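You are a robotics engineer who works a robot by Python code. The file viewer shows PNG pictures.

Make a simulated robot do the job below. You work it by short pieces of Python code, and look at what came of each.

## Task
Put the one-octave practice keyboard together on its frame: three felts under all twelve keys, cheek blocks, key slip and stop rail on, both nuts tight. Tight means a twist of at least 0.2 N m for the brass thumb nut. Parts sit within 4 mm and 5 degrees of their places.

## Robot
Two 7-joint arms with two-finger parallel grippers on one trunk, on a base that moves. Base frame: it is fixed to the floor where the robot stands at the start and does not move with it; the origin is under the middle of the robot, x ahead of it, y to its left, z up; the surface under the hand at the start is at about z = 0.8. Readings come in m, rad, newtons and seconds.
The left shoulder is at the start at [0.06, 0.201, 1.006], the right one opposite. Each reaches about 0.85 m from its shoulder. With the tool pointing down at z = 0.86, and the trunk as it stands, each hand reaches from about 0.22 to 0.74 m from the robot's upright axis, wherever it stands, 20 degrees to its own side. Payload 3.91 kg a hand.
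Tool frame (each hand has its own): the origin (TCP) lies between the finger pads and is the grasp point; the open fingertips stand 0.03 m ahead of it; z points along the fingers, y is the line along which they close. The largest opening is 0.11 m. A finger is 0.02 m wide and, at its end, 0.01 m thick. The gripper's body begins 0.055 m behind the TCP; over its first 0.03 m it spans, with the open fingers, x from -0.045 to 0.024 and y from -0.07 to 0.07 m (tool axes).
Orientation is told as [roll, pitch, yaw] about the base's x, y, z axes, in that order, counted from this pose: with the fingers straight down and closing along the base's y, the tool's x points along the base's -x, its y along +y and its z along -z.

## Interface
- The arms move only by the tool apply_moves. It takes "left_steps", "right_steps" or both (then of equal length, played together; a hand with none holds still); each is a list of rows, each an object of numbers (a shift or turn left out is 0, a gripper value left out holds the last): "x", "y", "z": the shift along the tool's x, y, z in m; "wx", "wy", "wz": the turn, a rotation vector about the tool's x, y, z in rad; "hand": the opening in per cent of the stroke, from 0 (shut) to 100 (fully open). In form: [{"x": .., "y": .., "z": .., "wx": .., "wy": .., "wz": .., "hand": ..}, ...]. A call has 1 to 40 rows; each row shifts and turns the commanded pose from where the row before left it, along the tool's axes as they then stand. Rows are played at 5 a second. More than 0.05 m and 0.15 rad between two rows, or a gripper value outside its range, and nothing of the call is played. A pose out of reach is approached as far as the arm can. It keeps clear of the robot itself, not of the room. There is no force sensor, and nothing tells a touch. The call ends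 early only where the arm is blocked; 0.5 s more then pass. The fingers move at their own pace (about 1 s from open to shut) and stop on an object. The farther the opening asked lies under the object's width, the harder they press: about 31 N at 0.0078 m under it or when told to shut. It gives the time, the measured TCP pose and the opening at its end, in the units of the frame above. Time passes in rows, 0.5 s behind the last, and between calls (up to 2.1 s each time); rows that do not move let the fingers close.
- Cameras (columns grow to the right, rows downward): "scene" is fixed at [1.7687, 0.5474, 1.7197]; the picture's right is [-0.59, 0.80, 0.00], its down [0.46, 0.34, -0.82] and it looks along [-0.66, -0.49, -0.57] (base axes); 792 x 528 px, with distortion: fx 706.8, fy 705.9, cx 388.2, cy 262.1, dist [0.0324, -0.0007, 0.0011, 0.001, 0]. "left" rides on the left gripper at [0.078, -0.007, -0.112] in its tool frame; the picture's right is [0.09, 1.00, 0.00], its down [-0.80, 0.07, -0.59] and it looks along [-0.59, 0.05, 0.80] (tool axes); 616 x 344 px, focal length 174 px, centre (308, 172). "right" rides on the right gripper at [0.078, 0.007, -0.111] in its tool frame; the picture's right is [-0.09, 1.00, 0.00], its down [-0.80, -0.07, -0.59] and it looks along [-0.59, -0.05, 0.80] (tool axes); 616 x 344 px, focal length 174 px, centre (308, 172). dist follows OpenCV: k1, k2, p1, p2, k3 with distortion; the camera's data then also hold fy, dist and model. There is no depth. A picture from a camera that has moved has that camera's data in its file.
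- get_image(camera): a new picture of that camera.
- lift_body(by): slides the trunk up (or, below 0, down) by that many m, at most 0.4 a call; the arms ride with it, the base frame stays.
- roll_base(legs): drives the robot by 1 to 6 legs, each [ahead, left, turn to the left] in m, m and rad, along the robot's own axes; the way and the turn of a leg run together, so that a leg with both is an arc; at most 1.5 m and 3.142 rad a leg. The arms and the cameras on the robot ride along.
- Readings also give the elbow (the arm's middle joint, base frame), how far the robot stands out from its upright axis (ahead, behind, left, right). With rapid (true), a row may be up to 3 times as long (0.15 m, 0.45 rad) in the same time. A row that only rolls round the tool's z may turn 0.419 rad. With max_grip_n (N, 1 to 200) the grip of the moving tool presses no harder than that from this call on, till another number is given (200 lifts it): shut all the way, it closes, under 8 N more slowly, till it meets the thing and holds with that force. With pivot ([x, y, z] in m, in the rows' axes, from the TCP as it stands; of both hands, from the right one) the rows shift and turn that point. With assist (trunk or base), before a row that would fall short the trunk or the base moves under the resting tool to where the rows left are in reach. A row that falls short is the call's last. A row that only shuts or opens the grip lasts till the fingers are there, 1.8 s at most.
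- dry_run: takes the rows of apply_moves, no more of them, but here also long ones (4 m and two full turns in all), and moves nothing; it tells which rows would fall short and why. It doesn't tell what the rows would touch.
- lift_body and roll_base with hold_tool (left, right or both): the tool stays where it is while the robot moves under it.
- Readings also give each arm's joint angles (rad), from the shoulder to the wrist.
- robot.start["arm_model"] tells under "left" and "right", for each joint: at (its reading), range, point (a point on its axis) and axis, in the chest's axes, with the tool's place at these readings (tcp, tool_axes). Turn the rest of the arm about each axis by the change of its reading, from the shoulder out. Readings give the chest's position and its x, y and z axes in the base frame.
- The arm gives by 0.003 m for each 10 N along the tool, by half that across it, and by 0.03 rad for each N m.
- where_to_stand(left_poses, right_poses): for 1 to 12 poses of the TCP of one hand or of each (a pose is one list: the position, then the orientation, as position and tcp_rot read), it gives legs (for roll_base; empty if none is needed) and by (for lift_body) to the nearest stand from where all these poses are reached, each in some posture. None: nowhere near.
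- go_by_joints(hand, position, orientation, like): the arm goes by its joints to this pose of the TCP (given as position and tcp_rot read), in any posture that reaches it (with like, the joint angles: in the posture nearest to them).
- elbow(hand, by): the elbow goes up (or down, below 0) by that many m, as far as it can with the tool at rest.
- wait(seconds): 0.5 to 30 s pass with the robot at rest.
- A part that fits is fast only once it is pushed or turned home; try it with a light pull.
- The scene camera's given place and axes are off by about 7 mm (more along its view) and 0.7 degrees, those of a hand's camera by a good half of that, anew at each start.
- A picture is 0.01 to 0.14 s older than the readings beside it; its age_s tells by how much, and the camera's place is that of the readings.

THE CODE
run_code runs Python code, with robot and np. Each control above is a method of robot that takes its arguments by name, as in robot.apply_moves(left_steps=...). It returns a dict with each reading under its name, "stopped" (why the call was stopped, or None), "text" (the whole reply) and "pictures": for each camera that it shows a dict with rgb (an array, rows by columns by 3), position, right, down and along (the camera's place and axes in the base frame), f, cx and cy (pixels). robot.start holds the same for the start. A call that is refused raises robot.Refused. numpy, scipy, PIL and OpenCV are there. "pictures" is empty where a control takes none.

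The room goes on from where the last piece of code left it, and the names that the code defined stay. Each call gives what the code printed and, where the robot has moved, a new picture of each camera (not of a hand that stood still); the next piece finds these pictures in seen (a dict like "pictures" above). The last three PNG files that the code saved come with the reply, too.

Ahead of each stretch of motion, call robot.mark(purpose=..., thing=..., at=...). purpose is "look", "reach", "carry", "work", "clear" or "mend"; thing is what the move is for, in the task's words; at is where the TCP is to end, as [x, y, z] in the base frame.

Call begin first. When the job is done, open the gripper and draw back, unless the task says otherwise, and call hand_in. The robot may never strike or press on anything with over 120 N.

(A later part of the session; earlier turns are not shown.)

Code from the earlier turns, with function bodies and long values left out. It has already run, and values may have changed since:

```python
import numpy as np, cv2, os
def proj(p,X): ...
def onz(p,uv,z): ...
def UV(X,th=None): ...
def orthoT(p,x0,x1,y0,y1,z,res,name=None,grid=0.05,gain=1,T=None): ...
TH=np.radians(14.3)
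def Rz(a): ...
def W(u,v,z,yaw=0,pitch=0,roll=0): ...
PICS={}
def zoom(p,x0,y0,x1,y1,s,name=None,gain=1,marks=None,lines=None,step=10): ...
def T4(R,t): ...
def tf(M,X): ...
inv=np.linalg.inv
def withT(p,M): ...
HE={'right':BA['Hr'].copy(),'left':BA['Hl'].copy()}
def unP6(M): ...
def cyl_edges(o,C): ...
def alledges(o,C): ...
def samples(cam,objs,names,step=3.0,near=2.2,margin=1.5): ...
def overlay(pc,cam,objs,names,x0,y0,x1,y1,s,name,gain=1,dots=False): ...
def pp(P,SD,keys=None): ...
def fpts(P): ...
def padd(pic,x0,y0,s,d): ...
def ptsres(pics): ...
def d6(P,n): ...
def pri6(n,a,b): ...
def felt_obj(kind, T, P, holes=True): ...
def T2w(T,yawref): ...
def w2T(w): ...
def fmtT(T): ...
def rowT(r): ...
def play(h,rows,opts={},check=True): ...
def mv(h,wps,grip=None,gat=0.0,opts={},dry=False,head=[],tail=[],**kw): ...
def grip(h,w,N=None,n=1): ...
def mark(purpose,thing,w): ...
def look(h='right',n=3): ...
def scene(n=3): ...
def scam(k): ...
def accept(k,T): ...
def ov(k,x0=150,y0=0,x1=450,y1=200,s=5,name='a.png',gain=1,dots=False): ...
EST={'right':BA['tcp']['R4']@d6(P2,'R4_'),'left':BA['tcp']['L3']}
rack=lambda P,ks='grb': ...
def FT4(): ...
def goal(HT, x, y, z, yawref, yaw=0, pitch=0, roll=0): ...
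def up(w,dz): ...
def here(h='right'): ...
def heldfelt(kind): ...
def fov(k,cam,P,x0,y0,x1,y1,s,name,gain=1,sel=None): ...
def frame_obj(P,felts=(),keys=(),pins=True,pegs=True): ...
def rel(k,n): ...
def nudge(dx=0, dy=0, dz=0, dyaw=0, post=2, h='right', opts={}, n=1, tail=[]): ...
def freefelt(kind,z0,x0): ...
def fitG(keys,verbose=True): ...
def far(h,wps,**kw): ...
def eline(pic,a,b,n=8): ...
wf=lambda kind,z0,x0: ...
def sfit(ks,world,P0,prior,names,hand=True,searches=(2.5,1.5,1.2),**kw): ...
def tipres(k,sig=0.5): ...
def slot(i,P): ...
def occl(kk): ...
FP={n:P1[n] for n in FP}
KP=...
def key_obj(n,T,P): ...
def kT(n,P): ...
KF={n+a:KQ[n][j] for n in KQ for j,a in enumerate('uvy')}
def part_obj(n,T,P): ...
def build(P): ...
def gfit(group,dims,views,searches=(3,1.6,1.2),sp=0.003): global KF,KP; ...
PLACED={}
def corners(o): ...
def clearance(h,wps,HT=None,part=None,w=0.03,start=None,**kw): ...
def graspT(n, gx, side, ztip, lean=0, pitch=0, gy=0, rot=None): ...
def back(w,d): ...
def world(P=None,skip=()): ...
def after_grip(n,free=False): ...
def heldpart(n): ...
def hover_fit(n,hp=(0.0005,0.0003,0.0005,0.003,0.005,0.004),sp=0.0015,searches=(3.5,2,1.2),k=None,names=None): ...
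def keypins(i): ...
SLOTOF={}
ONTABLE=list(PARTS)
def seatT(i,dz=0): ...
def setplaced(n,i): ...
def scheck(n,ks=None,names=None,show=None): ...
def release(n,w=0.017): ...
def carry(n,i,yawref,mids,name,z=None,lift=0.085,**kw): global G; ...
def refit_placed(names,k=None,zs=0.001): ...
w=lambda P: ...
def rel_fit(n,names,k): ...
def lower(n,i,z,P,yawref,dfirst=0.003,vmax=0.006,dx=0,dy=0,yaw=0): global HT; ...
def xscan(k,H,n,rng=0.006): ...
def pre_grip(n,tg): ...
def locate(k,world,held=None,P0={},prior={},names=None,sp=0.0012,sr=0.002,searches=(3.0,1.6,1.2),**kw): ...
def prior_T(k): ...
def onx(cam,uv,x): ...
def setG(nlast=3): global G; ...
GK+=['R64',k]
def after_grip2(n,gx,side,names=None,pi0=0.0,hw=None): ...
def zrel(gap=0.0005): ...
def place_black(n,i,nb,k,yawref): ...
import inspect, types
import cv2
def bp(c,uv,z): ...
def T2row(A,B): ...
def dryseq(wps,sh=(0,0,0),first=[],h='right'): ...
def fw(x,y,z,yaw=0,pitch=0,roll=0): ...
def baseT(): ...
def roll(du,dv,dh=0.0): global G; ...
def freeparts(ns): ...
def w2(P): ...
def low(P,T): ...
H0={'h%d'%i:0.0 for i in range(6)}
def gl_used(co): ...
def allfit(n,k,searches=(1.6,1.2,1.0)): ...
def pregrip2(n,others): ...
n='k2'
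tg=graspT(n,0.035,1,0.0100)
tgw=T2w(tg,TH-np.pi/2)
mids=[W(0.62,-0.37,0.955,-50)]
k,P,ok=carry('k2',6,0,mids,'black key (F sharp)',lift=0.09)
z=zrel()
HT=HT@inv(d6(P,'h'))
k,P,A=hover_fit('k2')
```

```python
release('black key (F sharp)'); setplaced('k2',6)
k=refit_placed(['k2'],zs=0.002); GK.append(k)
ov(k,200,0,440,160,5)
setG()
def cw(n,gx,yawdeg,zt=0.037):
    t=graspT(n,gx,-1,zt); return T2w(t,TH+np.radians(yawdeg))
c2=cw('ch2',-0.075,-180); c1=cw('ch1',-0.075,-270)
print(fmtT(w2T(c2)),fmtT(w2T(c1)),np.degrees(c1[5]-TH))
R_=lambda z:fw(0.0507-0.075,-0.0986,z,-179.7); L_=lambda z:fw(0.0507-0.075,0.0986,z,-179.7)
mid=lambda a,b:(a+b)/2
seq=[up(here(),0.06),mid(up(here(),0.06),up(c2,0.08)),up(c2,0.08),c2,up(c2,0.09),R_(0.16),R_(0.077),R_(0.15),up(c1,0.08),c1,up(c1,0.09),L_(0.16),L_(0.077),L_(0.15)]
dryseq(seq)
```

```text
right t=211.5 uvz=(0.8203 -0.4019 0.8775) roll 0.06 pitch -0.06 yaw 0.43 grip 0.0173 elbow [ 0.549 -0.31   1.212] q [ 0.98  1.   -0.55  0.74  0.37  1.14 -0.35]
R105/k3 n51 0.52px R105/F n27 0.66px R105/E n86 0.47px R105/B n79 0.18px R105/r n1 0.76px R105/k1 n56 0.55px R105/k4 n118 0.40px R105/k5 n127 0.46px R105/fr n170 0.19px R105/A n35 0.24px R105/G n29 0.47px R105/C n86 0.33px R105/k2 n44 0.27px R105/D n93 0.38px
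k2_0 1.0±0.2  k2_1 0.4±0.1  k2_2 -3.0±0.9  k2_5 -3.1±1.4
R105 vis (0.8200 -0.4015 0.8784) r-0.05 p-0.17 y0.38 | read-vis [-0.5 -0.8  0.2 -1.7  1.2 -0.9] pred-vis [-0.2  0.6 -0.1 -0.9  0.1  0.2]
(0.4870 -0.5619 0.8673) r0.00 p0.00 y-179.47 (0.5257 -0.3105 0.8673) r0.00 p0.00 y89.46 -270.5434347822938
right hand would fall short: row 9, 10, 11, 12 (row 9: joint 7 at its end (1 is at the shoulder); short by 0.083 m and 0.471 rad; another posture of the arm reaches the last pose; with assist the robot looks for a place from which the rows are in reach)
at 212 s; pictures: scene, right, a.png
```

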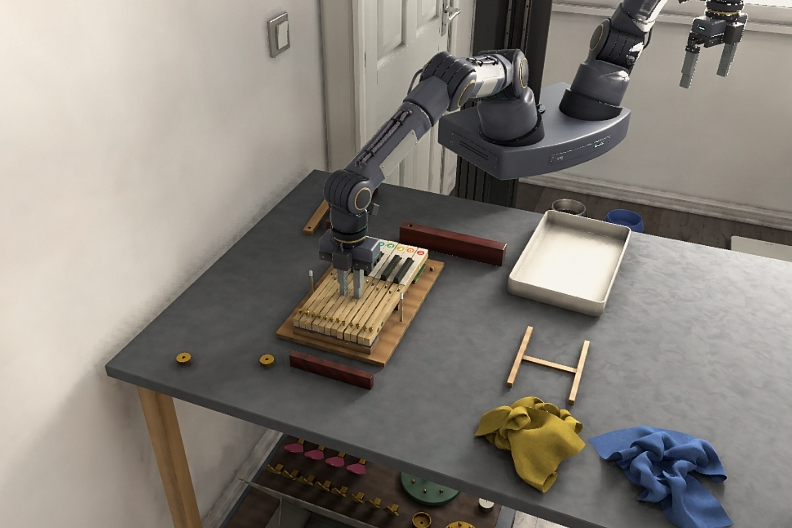

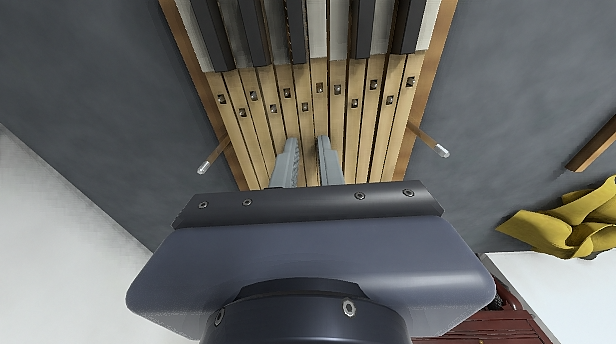

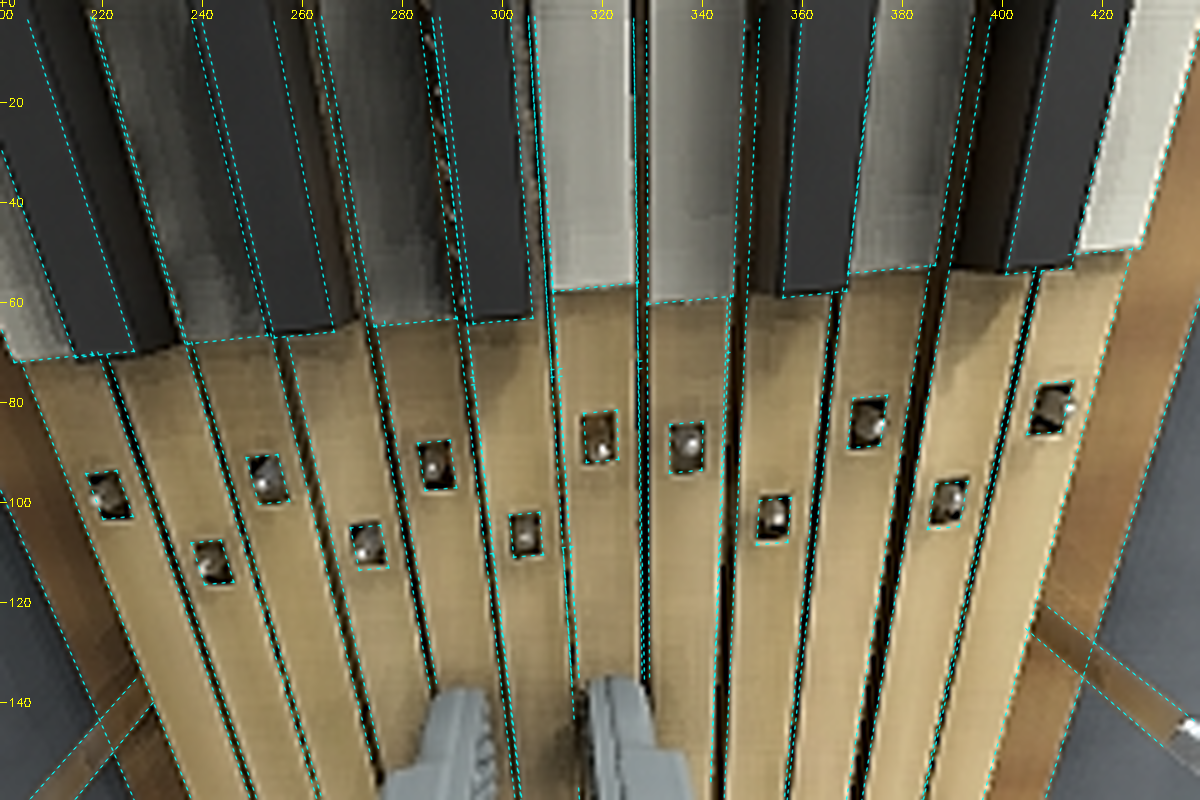

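```python
PLACED['k2']=seatT(6)@T4(Rz(-0.003),[0.001,0.0004,0])
def cheekplan(n,gx,zt,pitch,yawpick,sy,yawplace):
    t=graspT(n,gx,-1,zt,pitch=pitch); H=inv(t)@kT(n,KF); c=T2w(t,TH+np.radians(yawpick))
    pl=lambda z:goal(H,FP['sx'],sy*FP['sy'],z,yawplace)
    return [up(c,0.08),c,up(c,0.09),pl(0.09),pl(0.01),pl(0.08)]
s0=up(here(),0.06)
for s2 in (-1,1):
  for pi in (-8,-15,15):
    a=cheekplan('ch2',-0.075,0.037,0,-180,s2,-180); b=cheekplan('ch1',-0.075,0.037,pi,-270,-s2,-180)
    print('ch2 to',s2,'pitch',pi,np.round(UV(w2T(b[1])[:3,2]),2)); dryseq([s0,mid(s0,a[0])]+a+b)
```

```text
ch2 to -1 pitch -8 [-0.   -0.14 -0.99]
right hand would fall short: row 9, 10, 11, 12 (row 9: joint 7 at its end (1 is at the shoulder); short by 0.091 m and 0.506 rad; another posture of the arm reaches the last pose; with assist the robot looks for a place from which the rows are in reach)
ch2 to -1 pitch -15 [-0.   -0.26 -0.97]
right hand would fall short: row 9, 10, 11, 12 (row 9: joint 7 at its end (1 is at the shoulder); short by 0.098 m and 0.541 rad; another posture of the arm reaches the last pose; with assist the robot looks for a place from which the rows are in reach)
ch2 to -1 pitch 15 [ 0.    0.26 -0.97]
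right hand would fall short: row 9, 10, 11, 12 (row 9: joint 7 at its end (1 is at the shoulder); short by 0.067 m and 0.384 rad; another posture of the arm reaches the last pose; with assist the robot looks for a place from which the rows are in reach)
ch2 to 1 pitch -8 [-0.   -0.14 -0.99]
right hand would fall short: row 9, 10, 11, 12 (row 9: joint 7 at its end (1 is at the shoulder); short by 0.097 m and 0.716 rad; another posture of the arm reaches the last pose; with assist the robot looks for a place from which the rows are in reach)
ch2 to 1 pitch -15 [-0.   -0.26 -0.97]
right hand would fall short: row 9, 10, 11, 12 (row 9: joint 7 at its end (1 is at the shoulder); short by 0.102 m and 0.768 rad; another posture of the arm reaches the last pose; with assist the robot looks for a place from which the rows are in reach)
ch2 to 1 pitch 15 [ 0.    0.26 -0.97]
right hand would fall short: row 9, 10, 11, 12 (row 9: joint 7 at its end (1 is at the shoulder); short by 0.075 m and 0.559 rad; another posture of the arm reaches the last pose; with assist the robot looks for a place from which the rows are in reach)
at 212 s; pictures: scene
```

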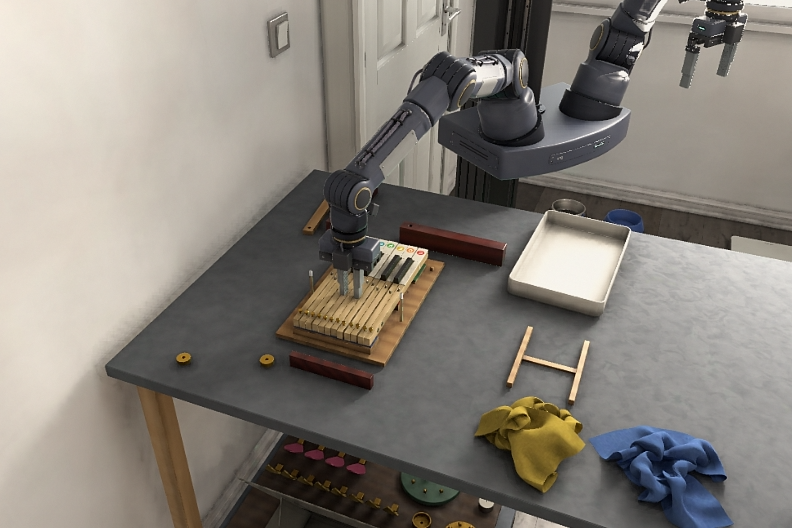

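```python
setG(); n='ch2'; GX=-0.082; tg=graspT(n,GX,-1,0.0366); tgw=T2w(tg,TH-np.pi)
wps=[up(here(),0.05),W(0.66,-0.48,0.955,-95),up(tgw,0.06),up(tgw,0.026)]
m=clearance('right',wps+[tgw],w=0.047); assert m['chest']>0.02 and m['stud']>0.01 and m['wall']>0.02
mark('reach','cheek block (right)',tgw); far('right',wps,grip=0.047,gat=0.4,post=2)
k=pregrip2(n,['rail']); ov(k,130,0,490,240,4)
ks=scheck('k2'); zoom(PICS[ks],270,220,460,370,6,'b.png')
```

```text
clear {'wall': 0.165, 'chest': 0.274, 'stud': 0.048}
right t=217.4 uvz=(0.4791 -0.5608 0.8915) roll 0.06 pitch 0.06 yaw -179.71 grip 0.0473 elbow [ 0.503 -0.338  1.308] q [ 1.03  0.67 -1.09  1.9   1.08  0.82  1.45]
R106/ch2 n130 0.49px R106/rail n132 0.29px
ch2u 561.9±0.8  ch2v -561.3±0.8  ch2y 17.7±2.8  railu 477.7±0.8  railv -636.7±0.8  raily 1689.6±2.8
R106 vis (0.4794 -0.5611 0.8912) r0.04 p0.05 y-179.71 | read-vis [-0.4  0.  -0.5 -0.   0.5  0.2] pred-vis [ 0.6  0.8 -1.7  0.7 -0.9 -4.2]
tips in part frame [-82.5   1.6  60.9]
S107/fr n175 0.35px S107/k2 n75 0.50px
x -0.1±1.1  y -0.0±0.5  z 0.5±0.9  ro 15.8±16.3  pi 1.2±4.4  ya 3.3±2.9
at 217 s; pictures: scene, right, a.png, b.png
```

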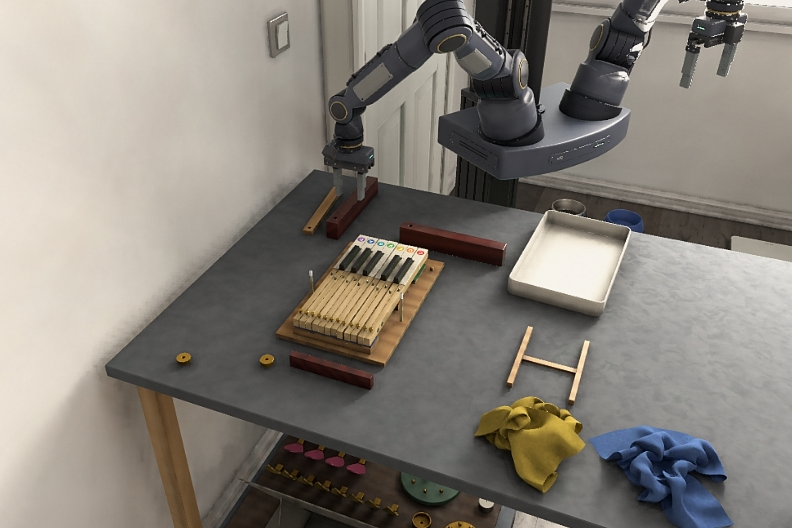

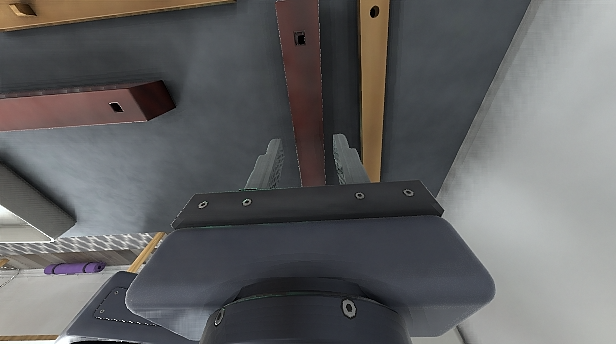

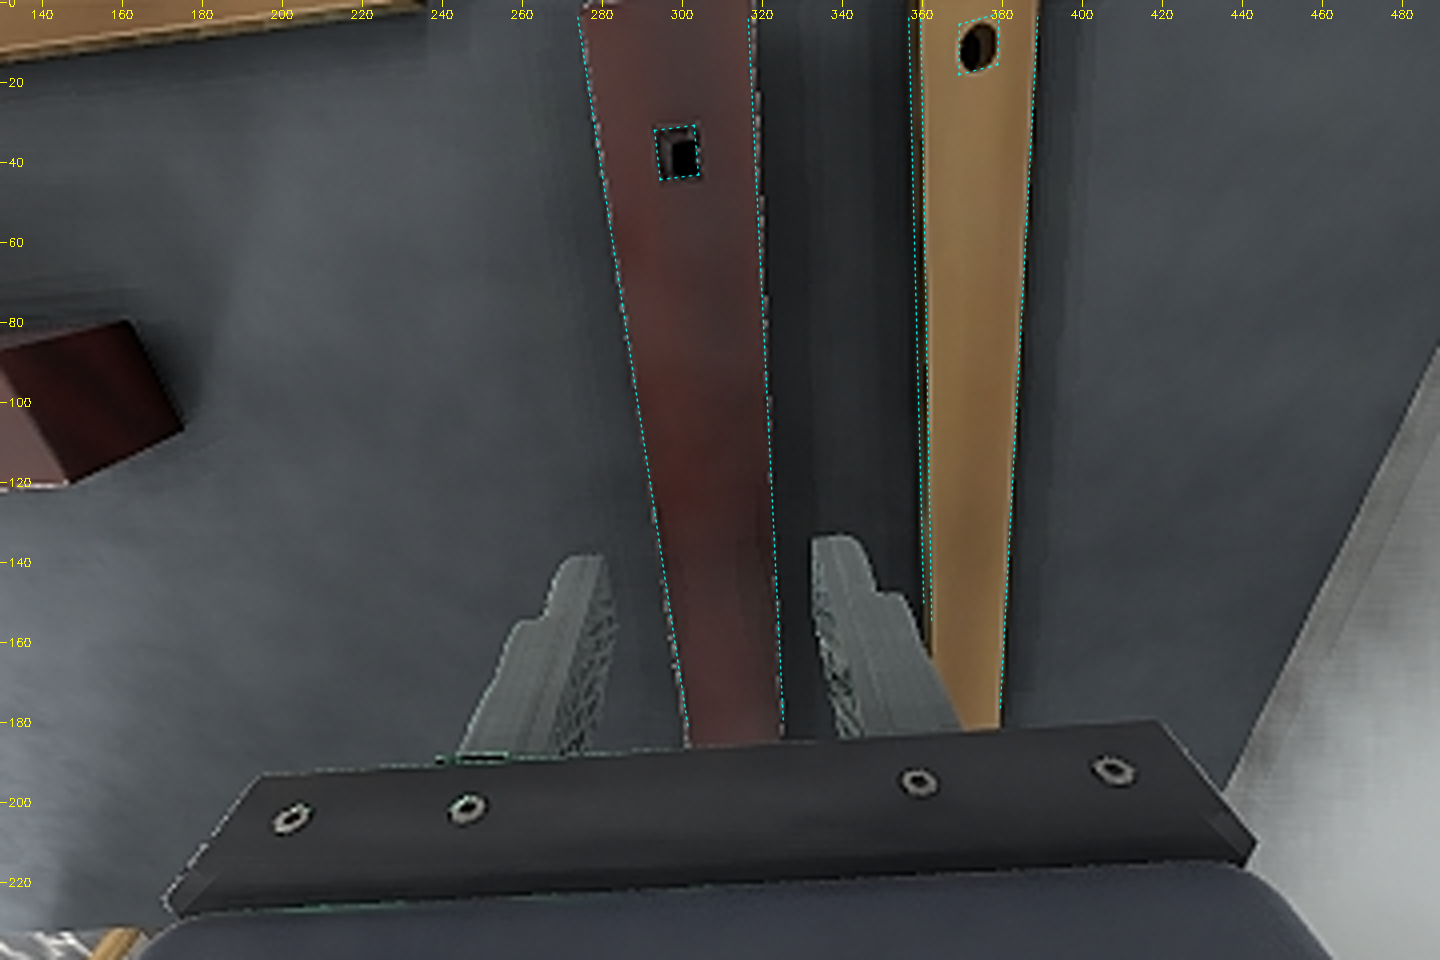

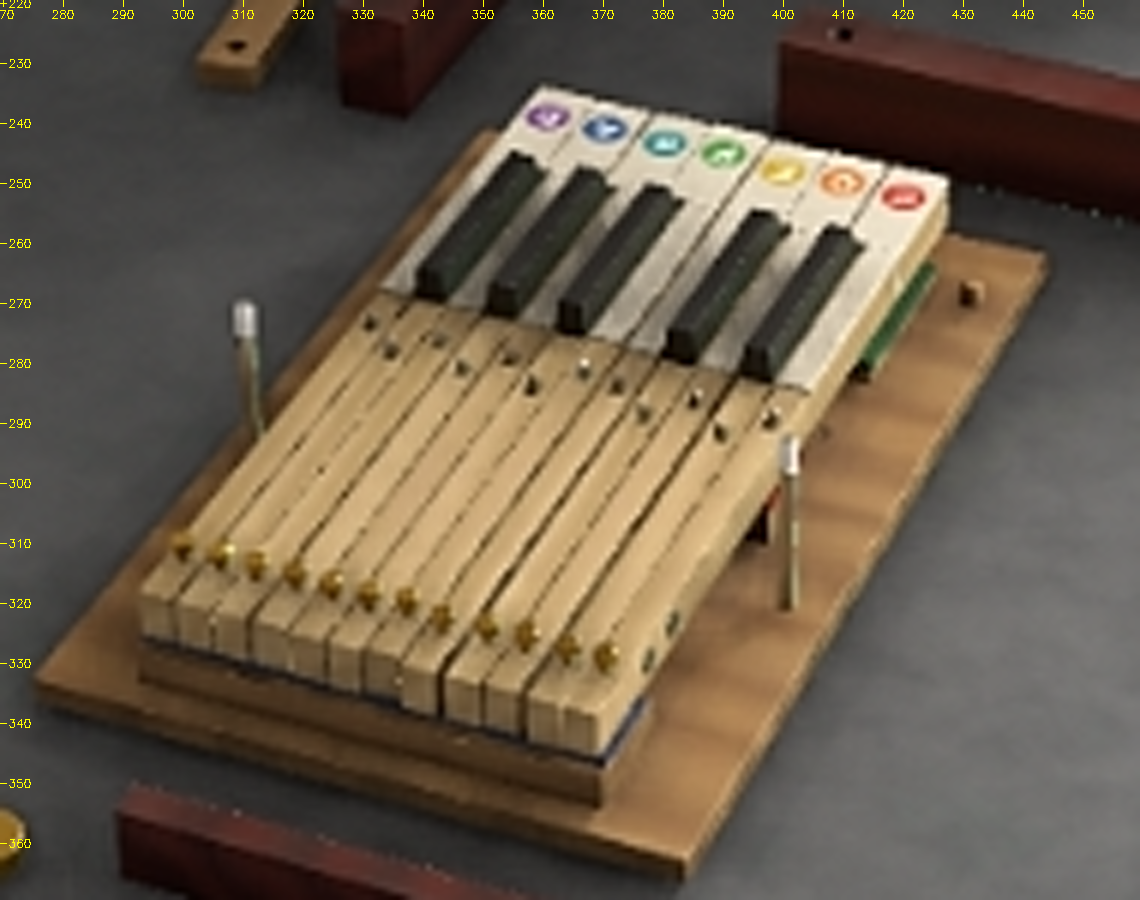

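```python
zoom(PICS[k],262,0,342,100,11,'a.png',gain=2.0)
zoom(PICS[k],270,95,350,195,11,'b.png',gain=2.0)
def prof(k,T,xs,ys,z):
    p=PICS[k]; cam=withT(p,p['T']@HE['right']); im=np.asarray(p['rgb'],float)
    from scipy.ndimage import map_coordinates
    out=np.zeros((len(xs),len(ys),3))
    for i,x in enumerate(xs):
        X=tf(T,[[x,y,z] for y in ys]); uv=proj(cam,X); uv=uv[0] if isinstance(uv,tuple) else uv
        for c in range(3): out[i,:,c]=map_coordinates(im[:,:,c],[uv[:,1],uv[:,0]],order=1,mode='nearest')
    return out
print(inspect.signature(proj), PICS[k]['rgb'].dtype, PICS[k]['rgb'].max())
```

```text
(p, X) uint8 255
at 217 s; pictures: a.png, b.png
```

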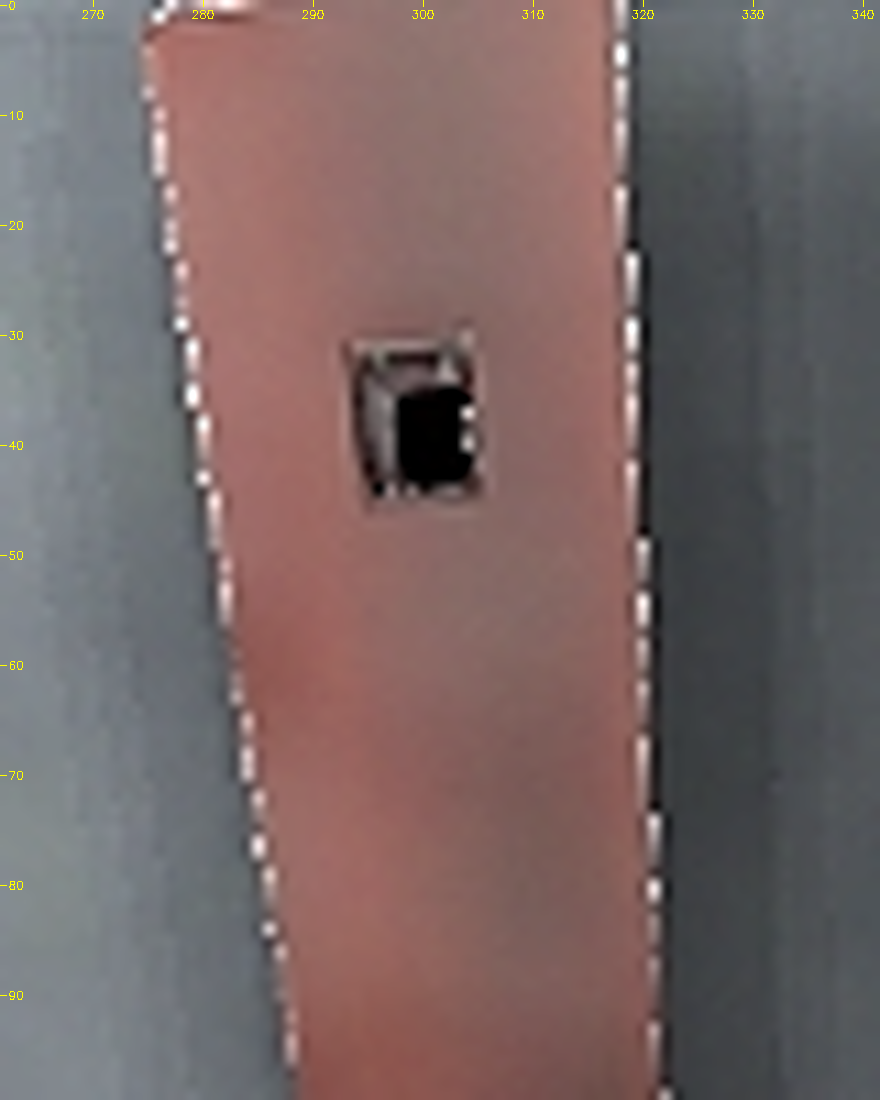

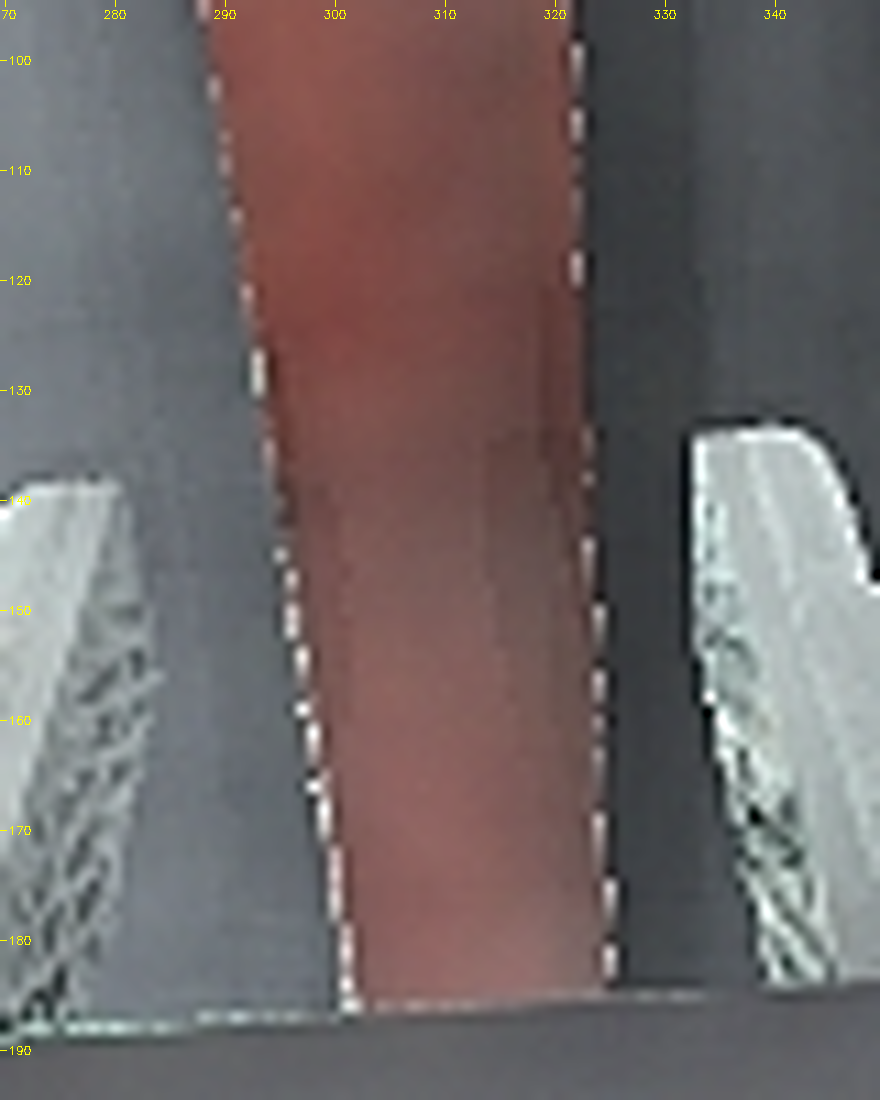

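```python
from scipy.ndimage import map_coordinates
def pcam(k): p=PICS[k]; return withT(p,p['T']@HE[p['cam']])
def P2(cam,X):
    uv=proj(cam,np.array(X,float)); uv=uv[0] if isinstance(uv,tuple) else uv; return np.array(uv)[:,:2]
def onplane(cam,uv,T,z):
    # back-project pixels on the plane z (of frame T); gives points in T's frame
    a=tf(inv(T),onz(cam,uv,0.0).reshape(-1,3)); b=tf(inv(T),onz(cam,uv,0.5).reshape(-1,3)); t=(z-a[:,2])/(b[:,2]-a[:,2]); return a+(b-a)*t[:,None]
def ridge(k,T,hw,z,rows,x0=-0.22,x1=0.02,thr=8):
    cam=pcam(k); im=np.asarray(PICS[k]['rgb'],float)[:,:,1:].mean(2); res={}
    for s in (-1,1):
        xs=np.linspace(x0,x1,200); uv=P2(cam,tf(T,[[x,s*hw,z] for x in xs])); o=np.argsort(uv[:,1]); pts=[]; ws=[]
        for r in rows:
            if r<uv[:,1].min() or r>uv[:,1].max(): continue
            u=np.interp(r,uv[o,1],uv[o,0]); c=int(round(u)); js=np.arange(c-2,c+3); sc=im[r,js]-np.maximum(im[r,js-2],im[r,js+2]); j=js[sc.argmax()]
            if sc.max()<thr: continue
            a,b,c_=im[r,j-1],im[r,j],im[r,j+1]; pts.append([j+0.5*(a-c_)/(a-2*b+c_) if b>max(a,c_) else j,r]); ws.append(min(sc.max(),40))
        if len(pts)<8: print('side',s,'few',len(pts)); continue
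        X=np.array([onplane(cam,p_,T,z)[0] for p_ in pts]); ws=np.array(ws)
        for it in range(3):
            c=np.polyfit(X[:,0],X[:,1],1,w=np.sqrt(ws)); e=X[:,1]-np.polyval(c,X[:,0]); ws=ws*(np.abs(e)<max(0.0006,2.5*np.sqrt(np.average(e**2,weights=ws+1e-9))))
        res[s]=c; print('side',s,'n',int((ws>0).sum()),'x %.0f..%.0f'%(X[:,0].min()*1000,X[:,0].max()*1000),'y0 %.2f slope %.1f rms %.2f'%(c[1]*1000,c[0]*1000,1000*np.sqrt(np.average(e**2,weights=ws+1e-9))))
    if len(res)==2:
        m=(res[1]+res[-1])/2; print('centre y0 %.2f mm, yaw %.1f mrad, half width %.2f'%(m[1]*1000,m[0]*1000,(np.polyval(res[1]-res[-1],-0.06))*500)); return m
m=ridge(k,kT('ch2',KF),KP['cw'],KP['ch'],range(4,184))
Tn=kT('ch2',KF)@T4(Rz(m[0]),[0,m[1],0]); print(np.round(UV(Tn[:3,3]),4),KF['ch2y']+m[0])
print('hole corners',np.round(onplane(pcam(k),(293.6,31.2),Tn,KP['ch'])*1000,2),np.round(onplane(pcam(k),(304.8,44.2),Tn,KP['ch'])*1000,2))
```

```text
side -1 n 105 x -144..17 y0 -15.10 slope -9.7 rms 0.28
side 1 n 112 x -141..20 y0 14.19 slope -8.6 rms 0.26
centre y0 -0.45 mm, yaw -9.1 mrad, half width 14.61
[ 0.5619 -0.5618  0.8003] 0.008596090782642951
hole corners [[ 4.12  3.75 44.57]] [[-4.28 -3.68 44.57]]
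at 217 s; pictures: none, as the robot has not moved
```

```python
q=UV(Tn[:3,3]); KF.update(ch2u=q[0],ch2v=q[1],ch2y=KF['ch2y']+m[0])
tg=graspT(n,GX,-1,0.0363); tgw=T2w(tg,TH-np.pi)
mv('right',[tgw],vmax=0.012,post=1,tail=[dict(hand=0.0)])
k=look()
P,SD,T=locate(k,lambda P:world(),names=['rail','ch1','fr'],searches=(3,2,1.2)); accept(k,T); GK.append(k)
m=ridge(k,kT(n,KF),KP['cw'],KP['ch'],range(4,130))
Tn=kT(n,KF)@T4(Rz(m[0]),[0,m[1],0]); HT=inv(T)@Tn; print(np.round(HT,4))
orthoT(pcam(k),-0.015,0.015,-0.02,0.02,KP['ch'],0.00005,'a.png',grid=0.005,gain=2,T=Tn)
```

```text
right t=220.0 uvz=(0.4794 -0.5620 0.8665) roll 0.11 pitch -0.11 yaw -179.20 grip 0.0294 elbow [ 0.515 -0.343  1.293] q [ 1.08  0.73 -1.03  1.88  1.14  0.79  1.41]
R108/fr n93 0.17px R108/ch1 n165 0.56px R108/rail n176 0.30px
R108 vis (0.4798 -0.5623 0.8683) r-0.06 p0.06 y-179.21 | read-vis [ 0.1  0.3  1.3 -2.6 -3.4 -0.1] pred-vis [ 0.2  0.2  1.7 -1.1 -1.1  5.1]
side -1 n 103 x -63..15 y0 -14.64 slope -0.7 rms 0.21
side 1 n 85 x -61..17 y0 14.88 slope -1.4 rms 0.18
centre y0 0.12 mm, yaw -1.0 mrad, half width 14.78
[[ 1.00e+00  6.20e-03  1.10e-03  8.21e-02]
 [ 6.20e-03 -1.00e+00 -1.10e-03  5.00e-04]
 [ 1.10e-03  1.10e-03 -1.00e+00  6.81e-02]
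 [ 0.00e+00  0.00e+00  0.00e+00  1.00e+00]]
Traceback (most recent call last):
  File "code118", line 8, in <module>
    orthoT(pcam(k),-0.015,0.015,-0.02,0.02,KP['ch'],0.00005,'a.png',grid=0.005,gain=2,T=Tn)
    ~~~~~~^^^^^^^^^^^^^^^^^^^^^^^^^^^^^^^^^^^^^^^^^^^^^^^^^^^^^^^^^^^^^^^^^^^^^^^^^^^^^^^^^
  File "code5", line 12, in orthoT
    T=T or XY
      ^^^^^^^
ValueError: The truth value of an array with more than one element is ambiguous. Use a.any() or a.all()
at 220 s; pictures: scene, right
```

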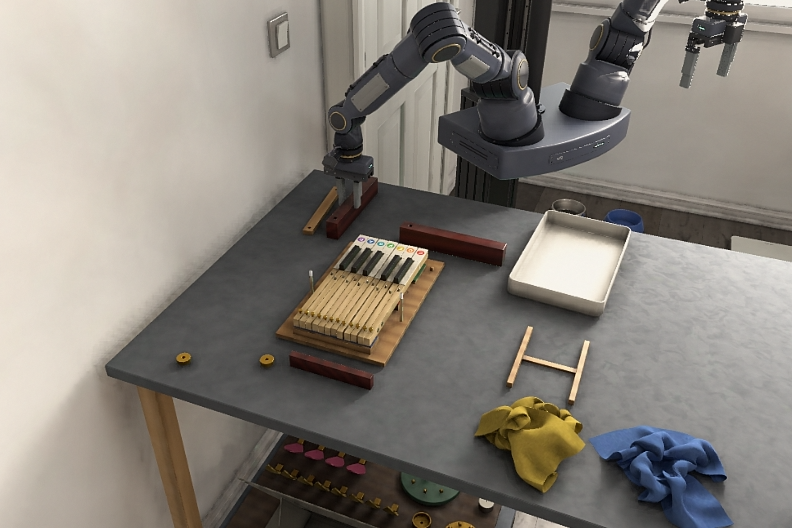

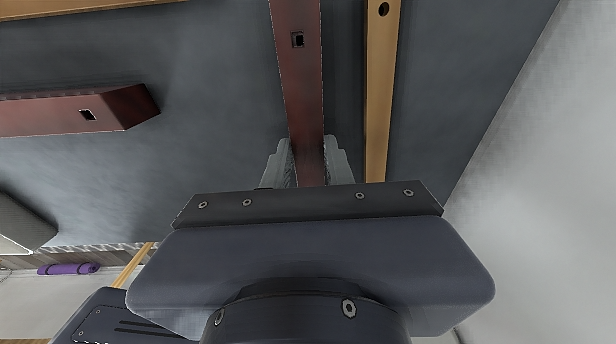

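```python
from PIL import Image, ImageDraw
def orthoP(k,T,x0,x1,y0,y1,z,res,name,grid=0.002,gain=1.0,sq=(),circ=(),cam=None):
    # picture of the plane z of frame T: x up, y to the left
    cam=cam or pcam(k); xs=np.arange(x1,x0,-res); ys=np.arange(y1,y0,-res); Xg,Yg=np.meshgrid(xs,ys,indexing='ij')
    uv=P2(cam,tf(T,np.stack([Xg.ravel(),Yg.ravel(),np.full(Xg.size,z)],1))); im=np.asarray(PICS[k]['rgb'],np.float32)
    out=cv2.remap(im,uv[:,0].reshape(Xg.shape).astype(np.float32),uv[:,1].reshape(Xg.shape).astype(np.float32),cv2.INTER_CUBIC)
    I=Image.fromarray(np.clip(out*gain,0,255).astype(np.uint8)); d=ImageDraw.Draw(I); px=lambda x,y:((y1-y)/res,(x1-x)/res)
    for x in np.arange(np.ceil(x0/grid),x1/grid)*grid:
        a=px(x,y1); d.line([a,(a[0]+12,a[1])],fill='yellow'); d.text((14,a[1]-5),'%.0f'%(x*1000),fill='yellow')
    for y in np.arange(np.ceil(y0/grid),y1/grid)*grid:
        a=px(x1,y); d.line([a,(a[0],12)],fill='yellow'); d.text((a[0]-6,14),'%.0f'%(y*1000),fill='yellow')
    for x,y,a,b in sq: d.rectangle([px(x+a/2,y+b/2),px(x-a/2,y-b/2)],outline='cyan')
    for x,y,r in circ: d.ellipse([px(x+r,y+r),px(x-r,y-r)],outline='lime')
    if name: I.save(name)
    return out
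orthoP(k,Tn,-0.012,0.012,-0.018,0.018,KP['ch'],0.00003,'a.png',gain=2.2,sq=[(0,0,0.008,0.008),(0,0,0.1,0.0294)])
print('tips',np.round(tf(inv(HT),[0,0,0.03])*1000,1))
```

```text
tips [-82.1  -0.   38. ]
at 220 s; pictures: a.png
```

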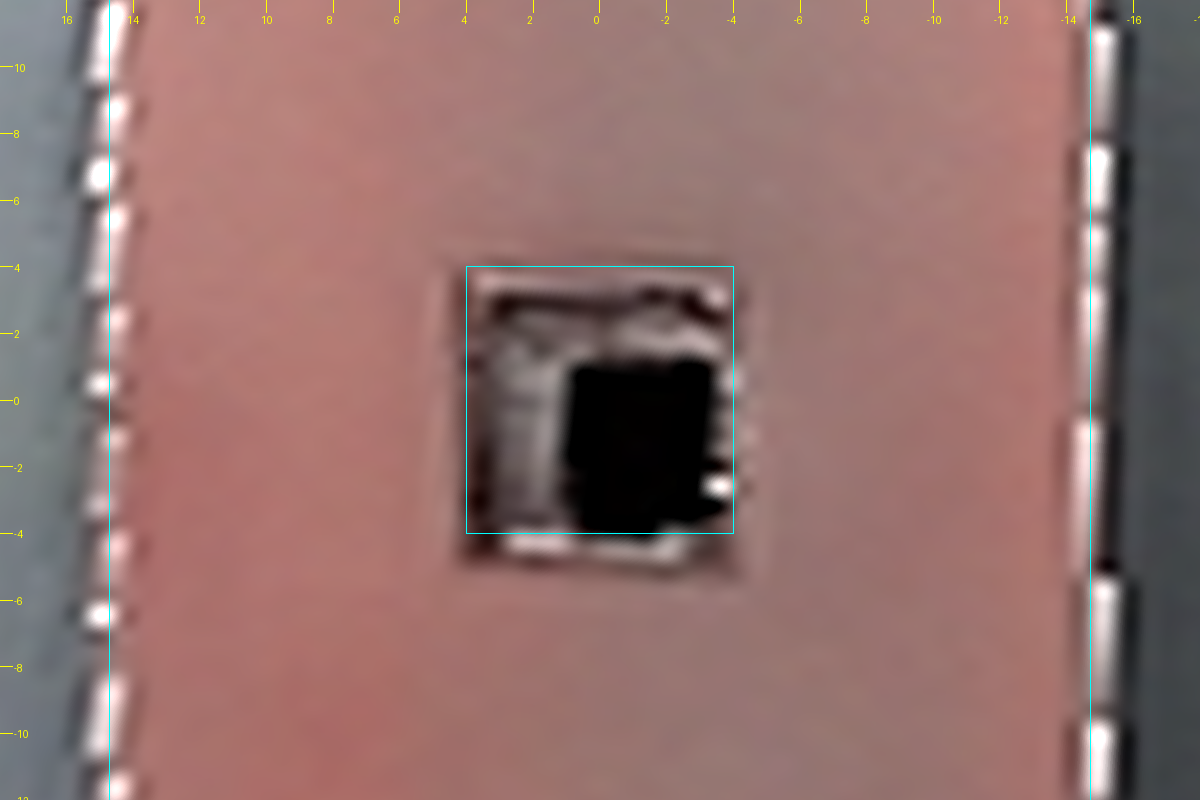

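```python
HT=HT@T4(np.eye(3),[-0.00045,0,0]); ONTABLE.remove(n); KP['chs']=0.0076; KP['cw']=0.0147
setG(); gl=goal(HT,FP['sx'],-FP['sy'],FP['sz']+0.005,-180); print(fmtT(w2T(gl)))
wps=[up(here(),0.07),mid(up(here(),0.1),up(gl,0.02)),up(gl,0.015),gl]
m=clearance('right',wps,HT,n,0.029); assert m['stud']>0.001 and m['chest']>0.02
mark('carry','cheek block (right)',up(gl,-0.07)); far('right',wps,post=2)
def cheekfit(n,k=None,rows=range(4,130)):
    k=k or look()
    P,SD,T=locate(k,lambda P:world(skip=[n]),held=lambda P,T:{n:part_obj(n,T@HT,KP)},names=['fr']+[m for m in PLACED if m!=n],sp=0.002,searches=(4,2,1.2)); accept(k,T)
    m=ridge(k,T@HT,KP['cw'],KP['ch'],rows); A=rel(k,n); return k,m,A
k,m,A=cheekfit(n); GK.append(k)
orthoP(k,PICS[k]['T']@HT,-0.012,0.012,-0.018,0.018,KP['ch'],0.00003,'b.png',gain=2.0,sq=[(0,0,0.008,0.008),(0,0,0.1,0.0294)])
ov(k,130,0,490,240,4)
```

```text
(0.7382 -0.4918 0.9527) r-0.06 p0.06 y-179.35
clear {'wall': 0.163, 'chest': 0.219, 'stud': 0.008}
right t=222.5 uvz=(0.7379 -0.4914 0.9496) roll -0.17 pitch 0.11 yaw -179.20 grip 0.0294 elbow [ 0.536 -0.271  1.252] q [ 0.83  0.9  -1.18  1.1   0.9   1.25  2.29]
R109/k3 n37 0.40px R109/F n11 0.44px R109/E n40 0.23px R109/B n1 0.33px R109/k1 n24 0.44px R109/k4 n115 0.26px R109/k5 n85 0.31px R109/fr n71 0.25px R109/A n17 0.48px R109/G n30 0.31px R109/C n96 0.46px R109/k2 n65 0.33px R109/D n55 0.50px
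R109 vis (0.7395 -0.4919 0.9511) r0.02 p0.09 y-179.23 | read-vis [-0.9 -0.5  1.   3.1  1.3 -0.2] pred-vis [-1.3 -0.1 -1.6  1.3 -0.5  2.2]
side -1 n 72 x -61..15 y0 -14.73 slope 4.4 rms 0.18
side 1 n 114 x -59..17 y0 15.42 slope 5.5 rms 0.17
centre y0 0.34 mm, yaw 5.0 mrad, half width 15.04
ch2 in frame: xyz mm [ 51.95 -98.6   82.88] rpy mrad [-1.3 -0.5  2.2]
at 223 s; pictures: scene, right, b.png, a.png
```

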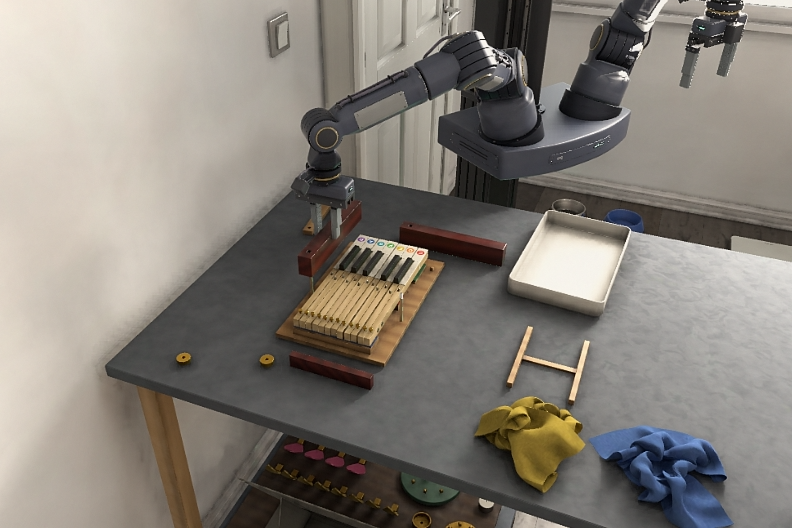

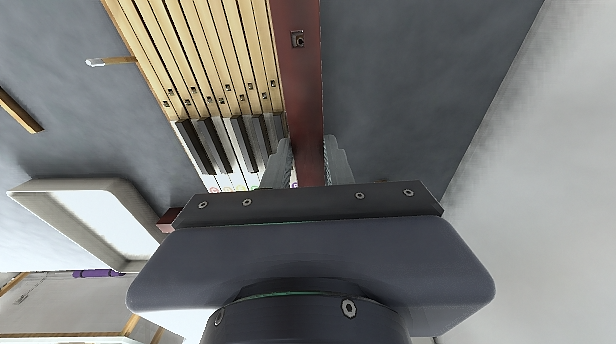

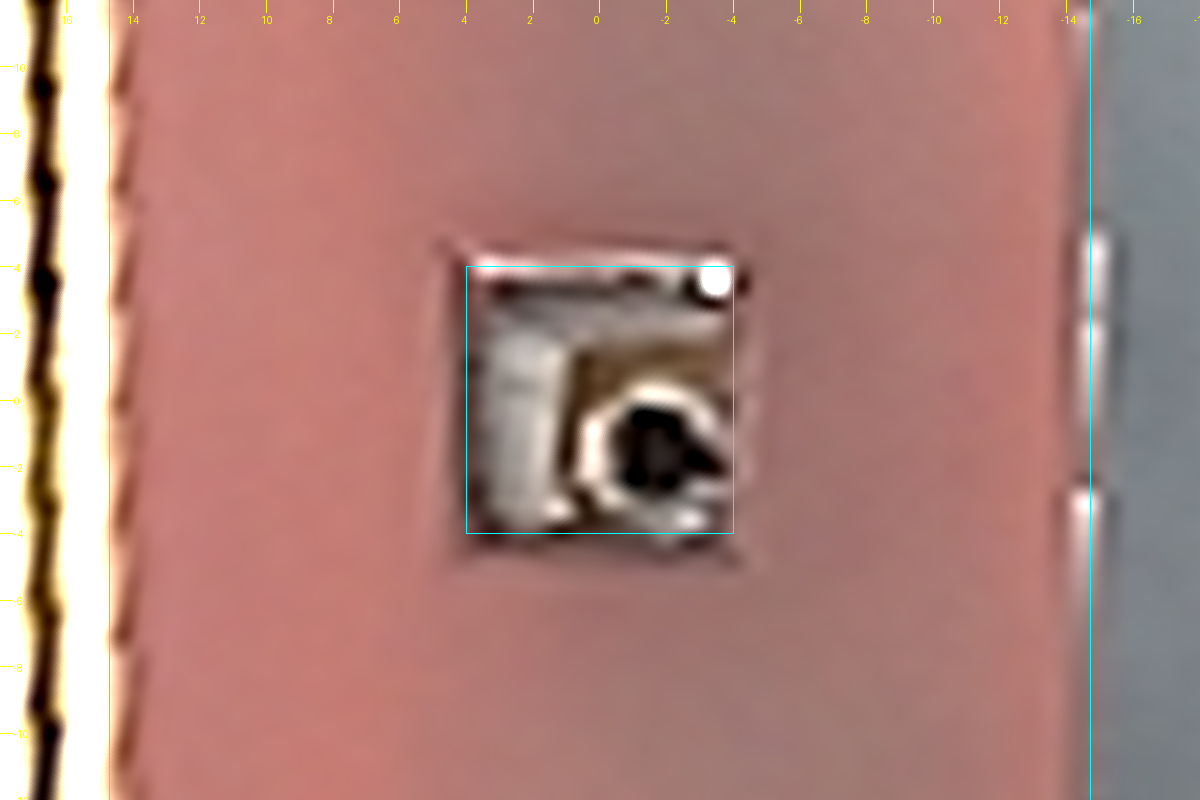

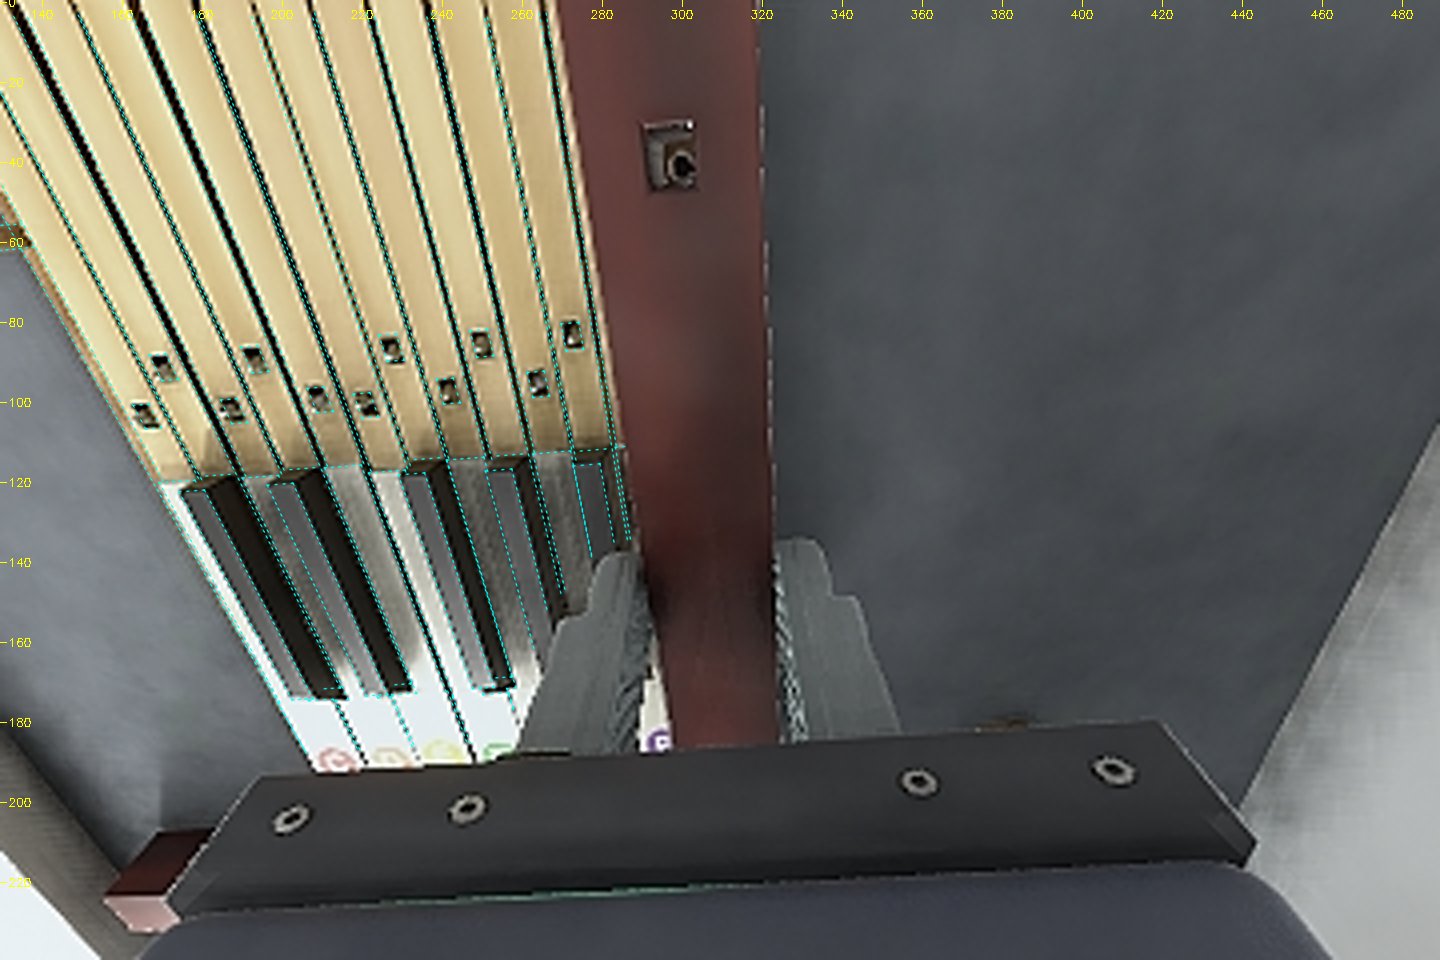

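```python
def thru(k,Tp,xy,ztop,zframe):
    # a point seen at xy on the part's top plane, lying at height zframe of the frame: gives it in the part's and the frame's axes
    cam=pcam(k); uv=P2(cam,tf(Tp,[[xy[0],xy[1],ztop]]))[0]; Xf=onplane(cam,uv,FT4(),zframe)[0]; Xp=tf(inv(Tp)@FT4(),Xf)
    print('in part',np.round(Xp*1000,2),'in frame',np.round(Xf*1000,2)); return Xp
Tp=PICS[k]['T']@HT
thru(k,Tp,(-0.00155,-0.0017),KP['ch'],FP['sz']-0.001)
def scheld(n,ks=None,names=None):
    ks=ks or scene(); T0=EST['right']@HT
    pr={'h0':0.001,'h1':0.001,'h2':0.002,'h3':0.01,'h4':0.02,'h5':0.01}
    P,SD=sfit(ks,lambda P:{**world(skip=[n]),n:part_obj(n,T0@d6(P,'h'),KP)},dict(H0),pr,names or ['fr',n]); pp(P,SD,list(pr)); rel(ks,n); return ks
ks=scheld(n); ov(ks,280,180,400,310,8)
```

```text
in part [-0.94  0.17 -4.47] in frame [ 51.02 -98.44  78.41]
S110/fr n174 0.36px S110/ch2 n77 0.32px
h0 -0.3±0.8  h1 0.6±0.5  h2 -0.3±0.7  h3 -9.8±7.6  h4 -11.6±5.1  h5 2.8±2.4
ch2 in frame: xyz mm [ 51.69 -98.02  82.61] rpy mrad [-11.2 -12.1   5. ]
at 223 s; pictures: a.png
```

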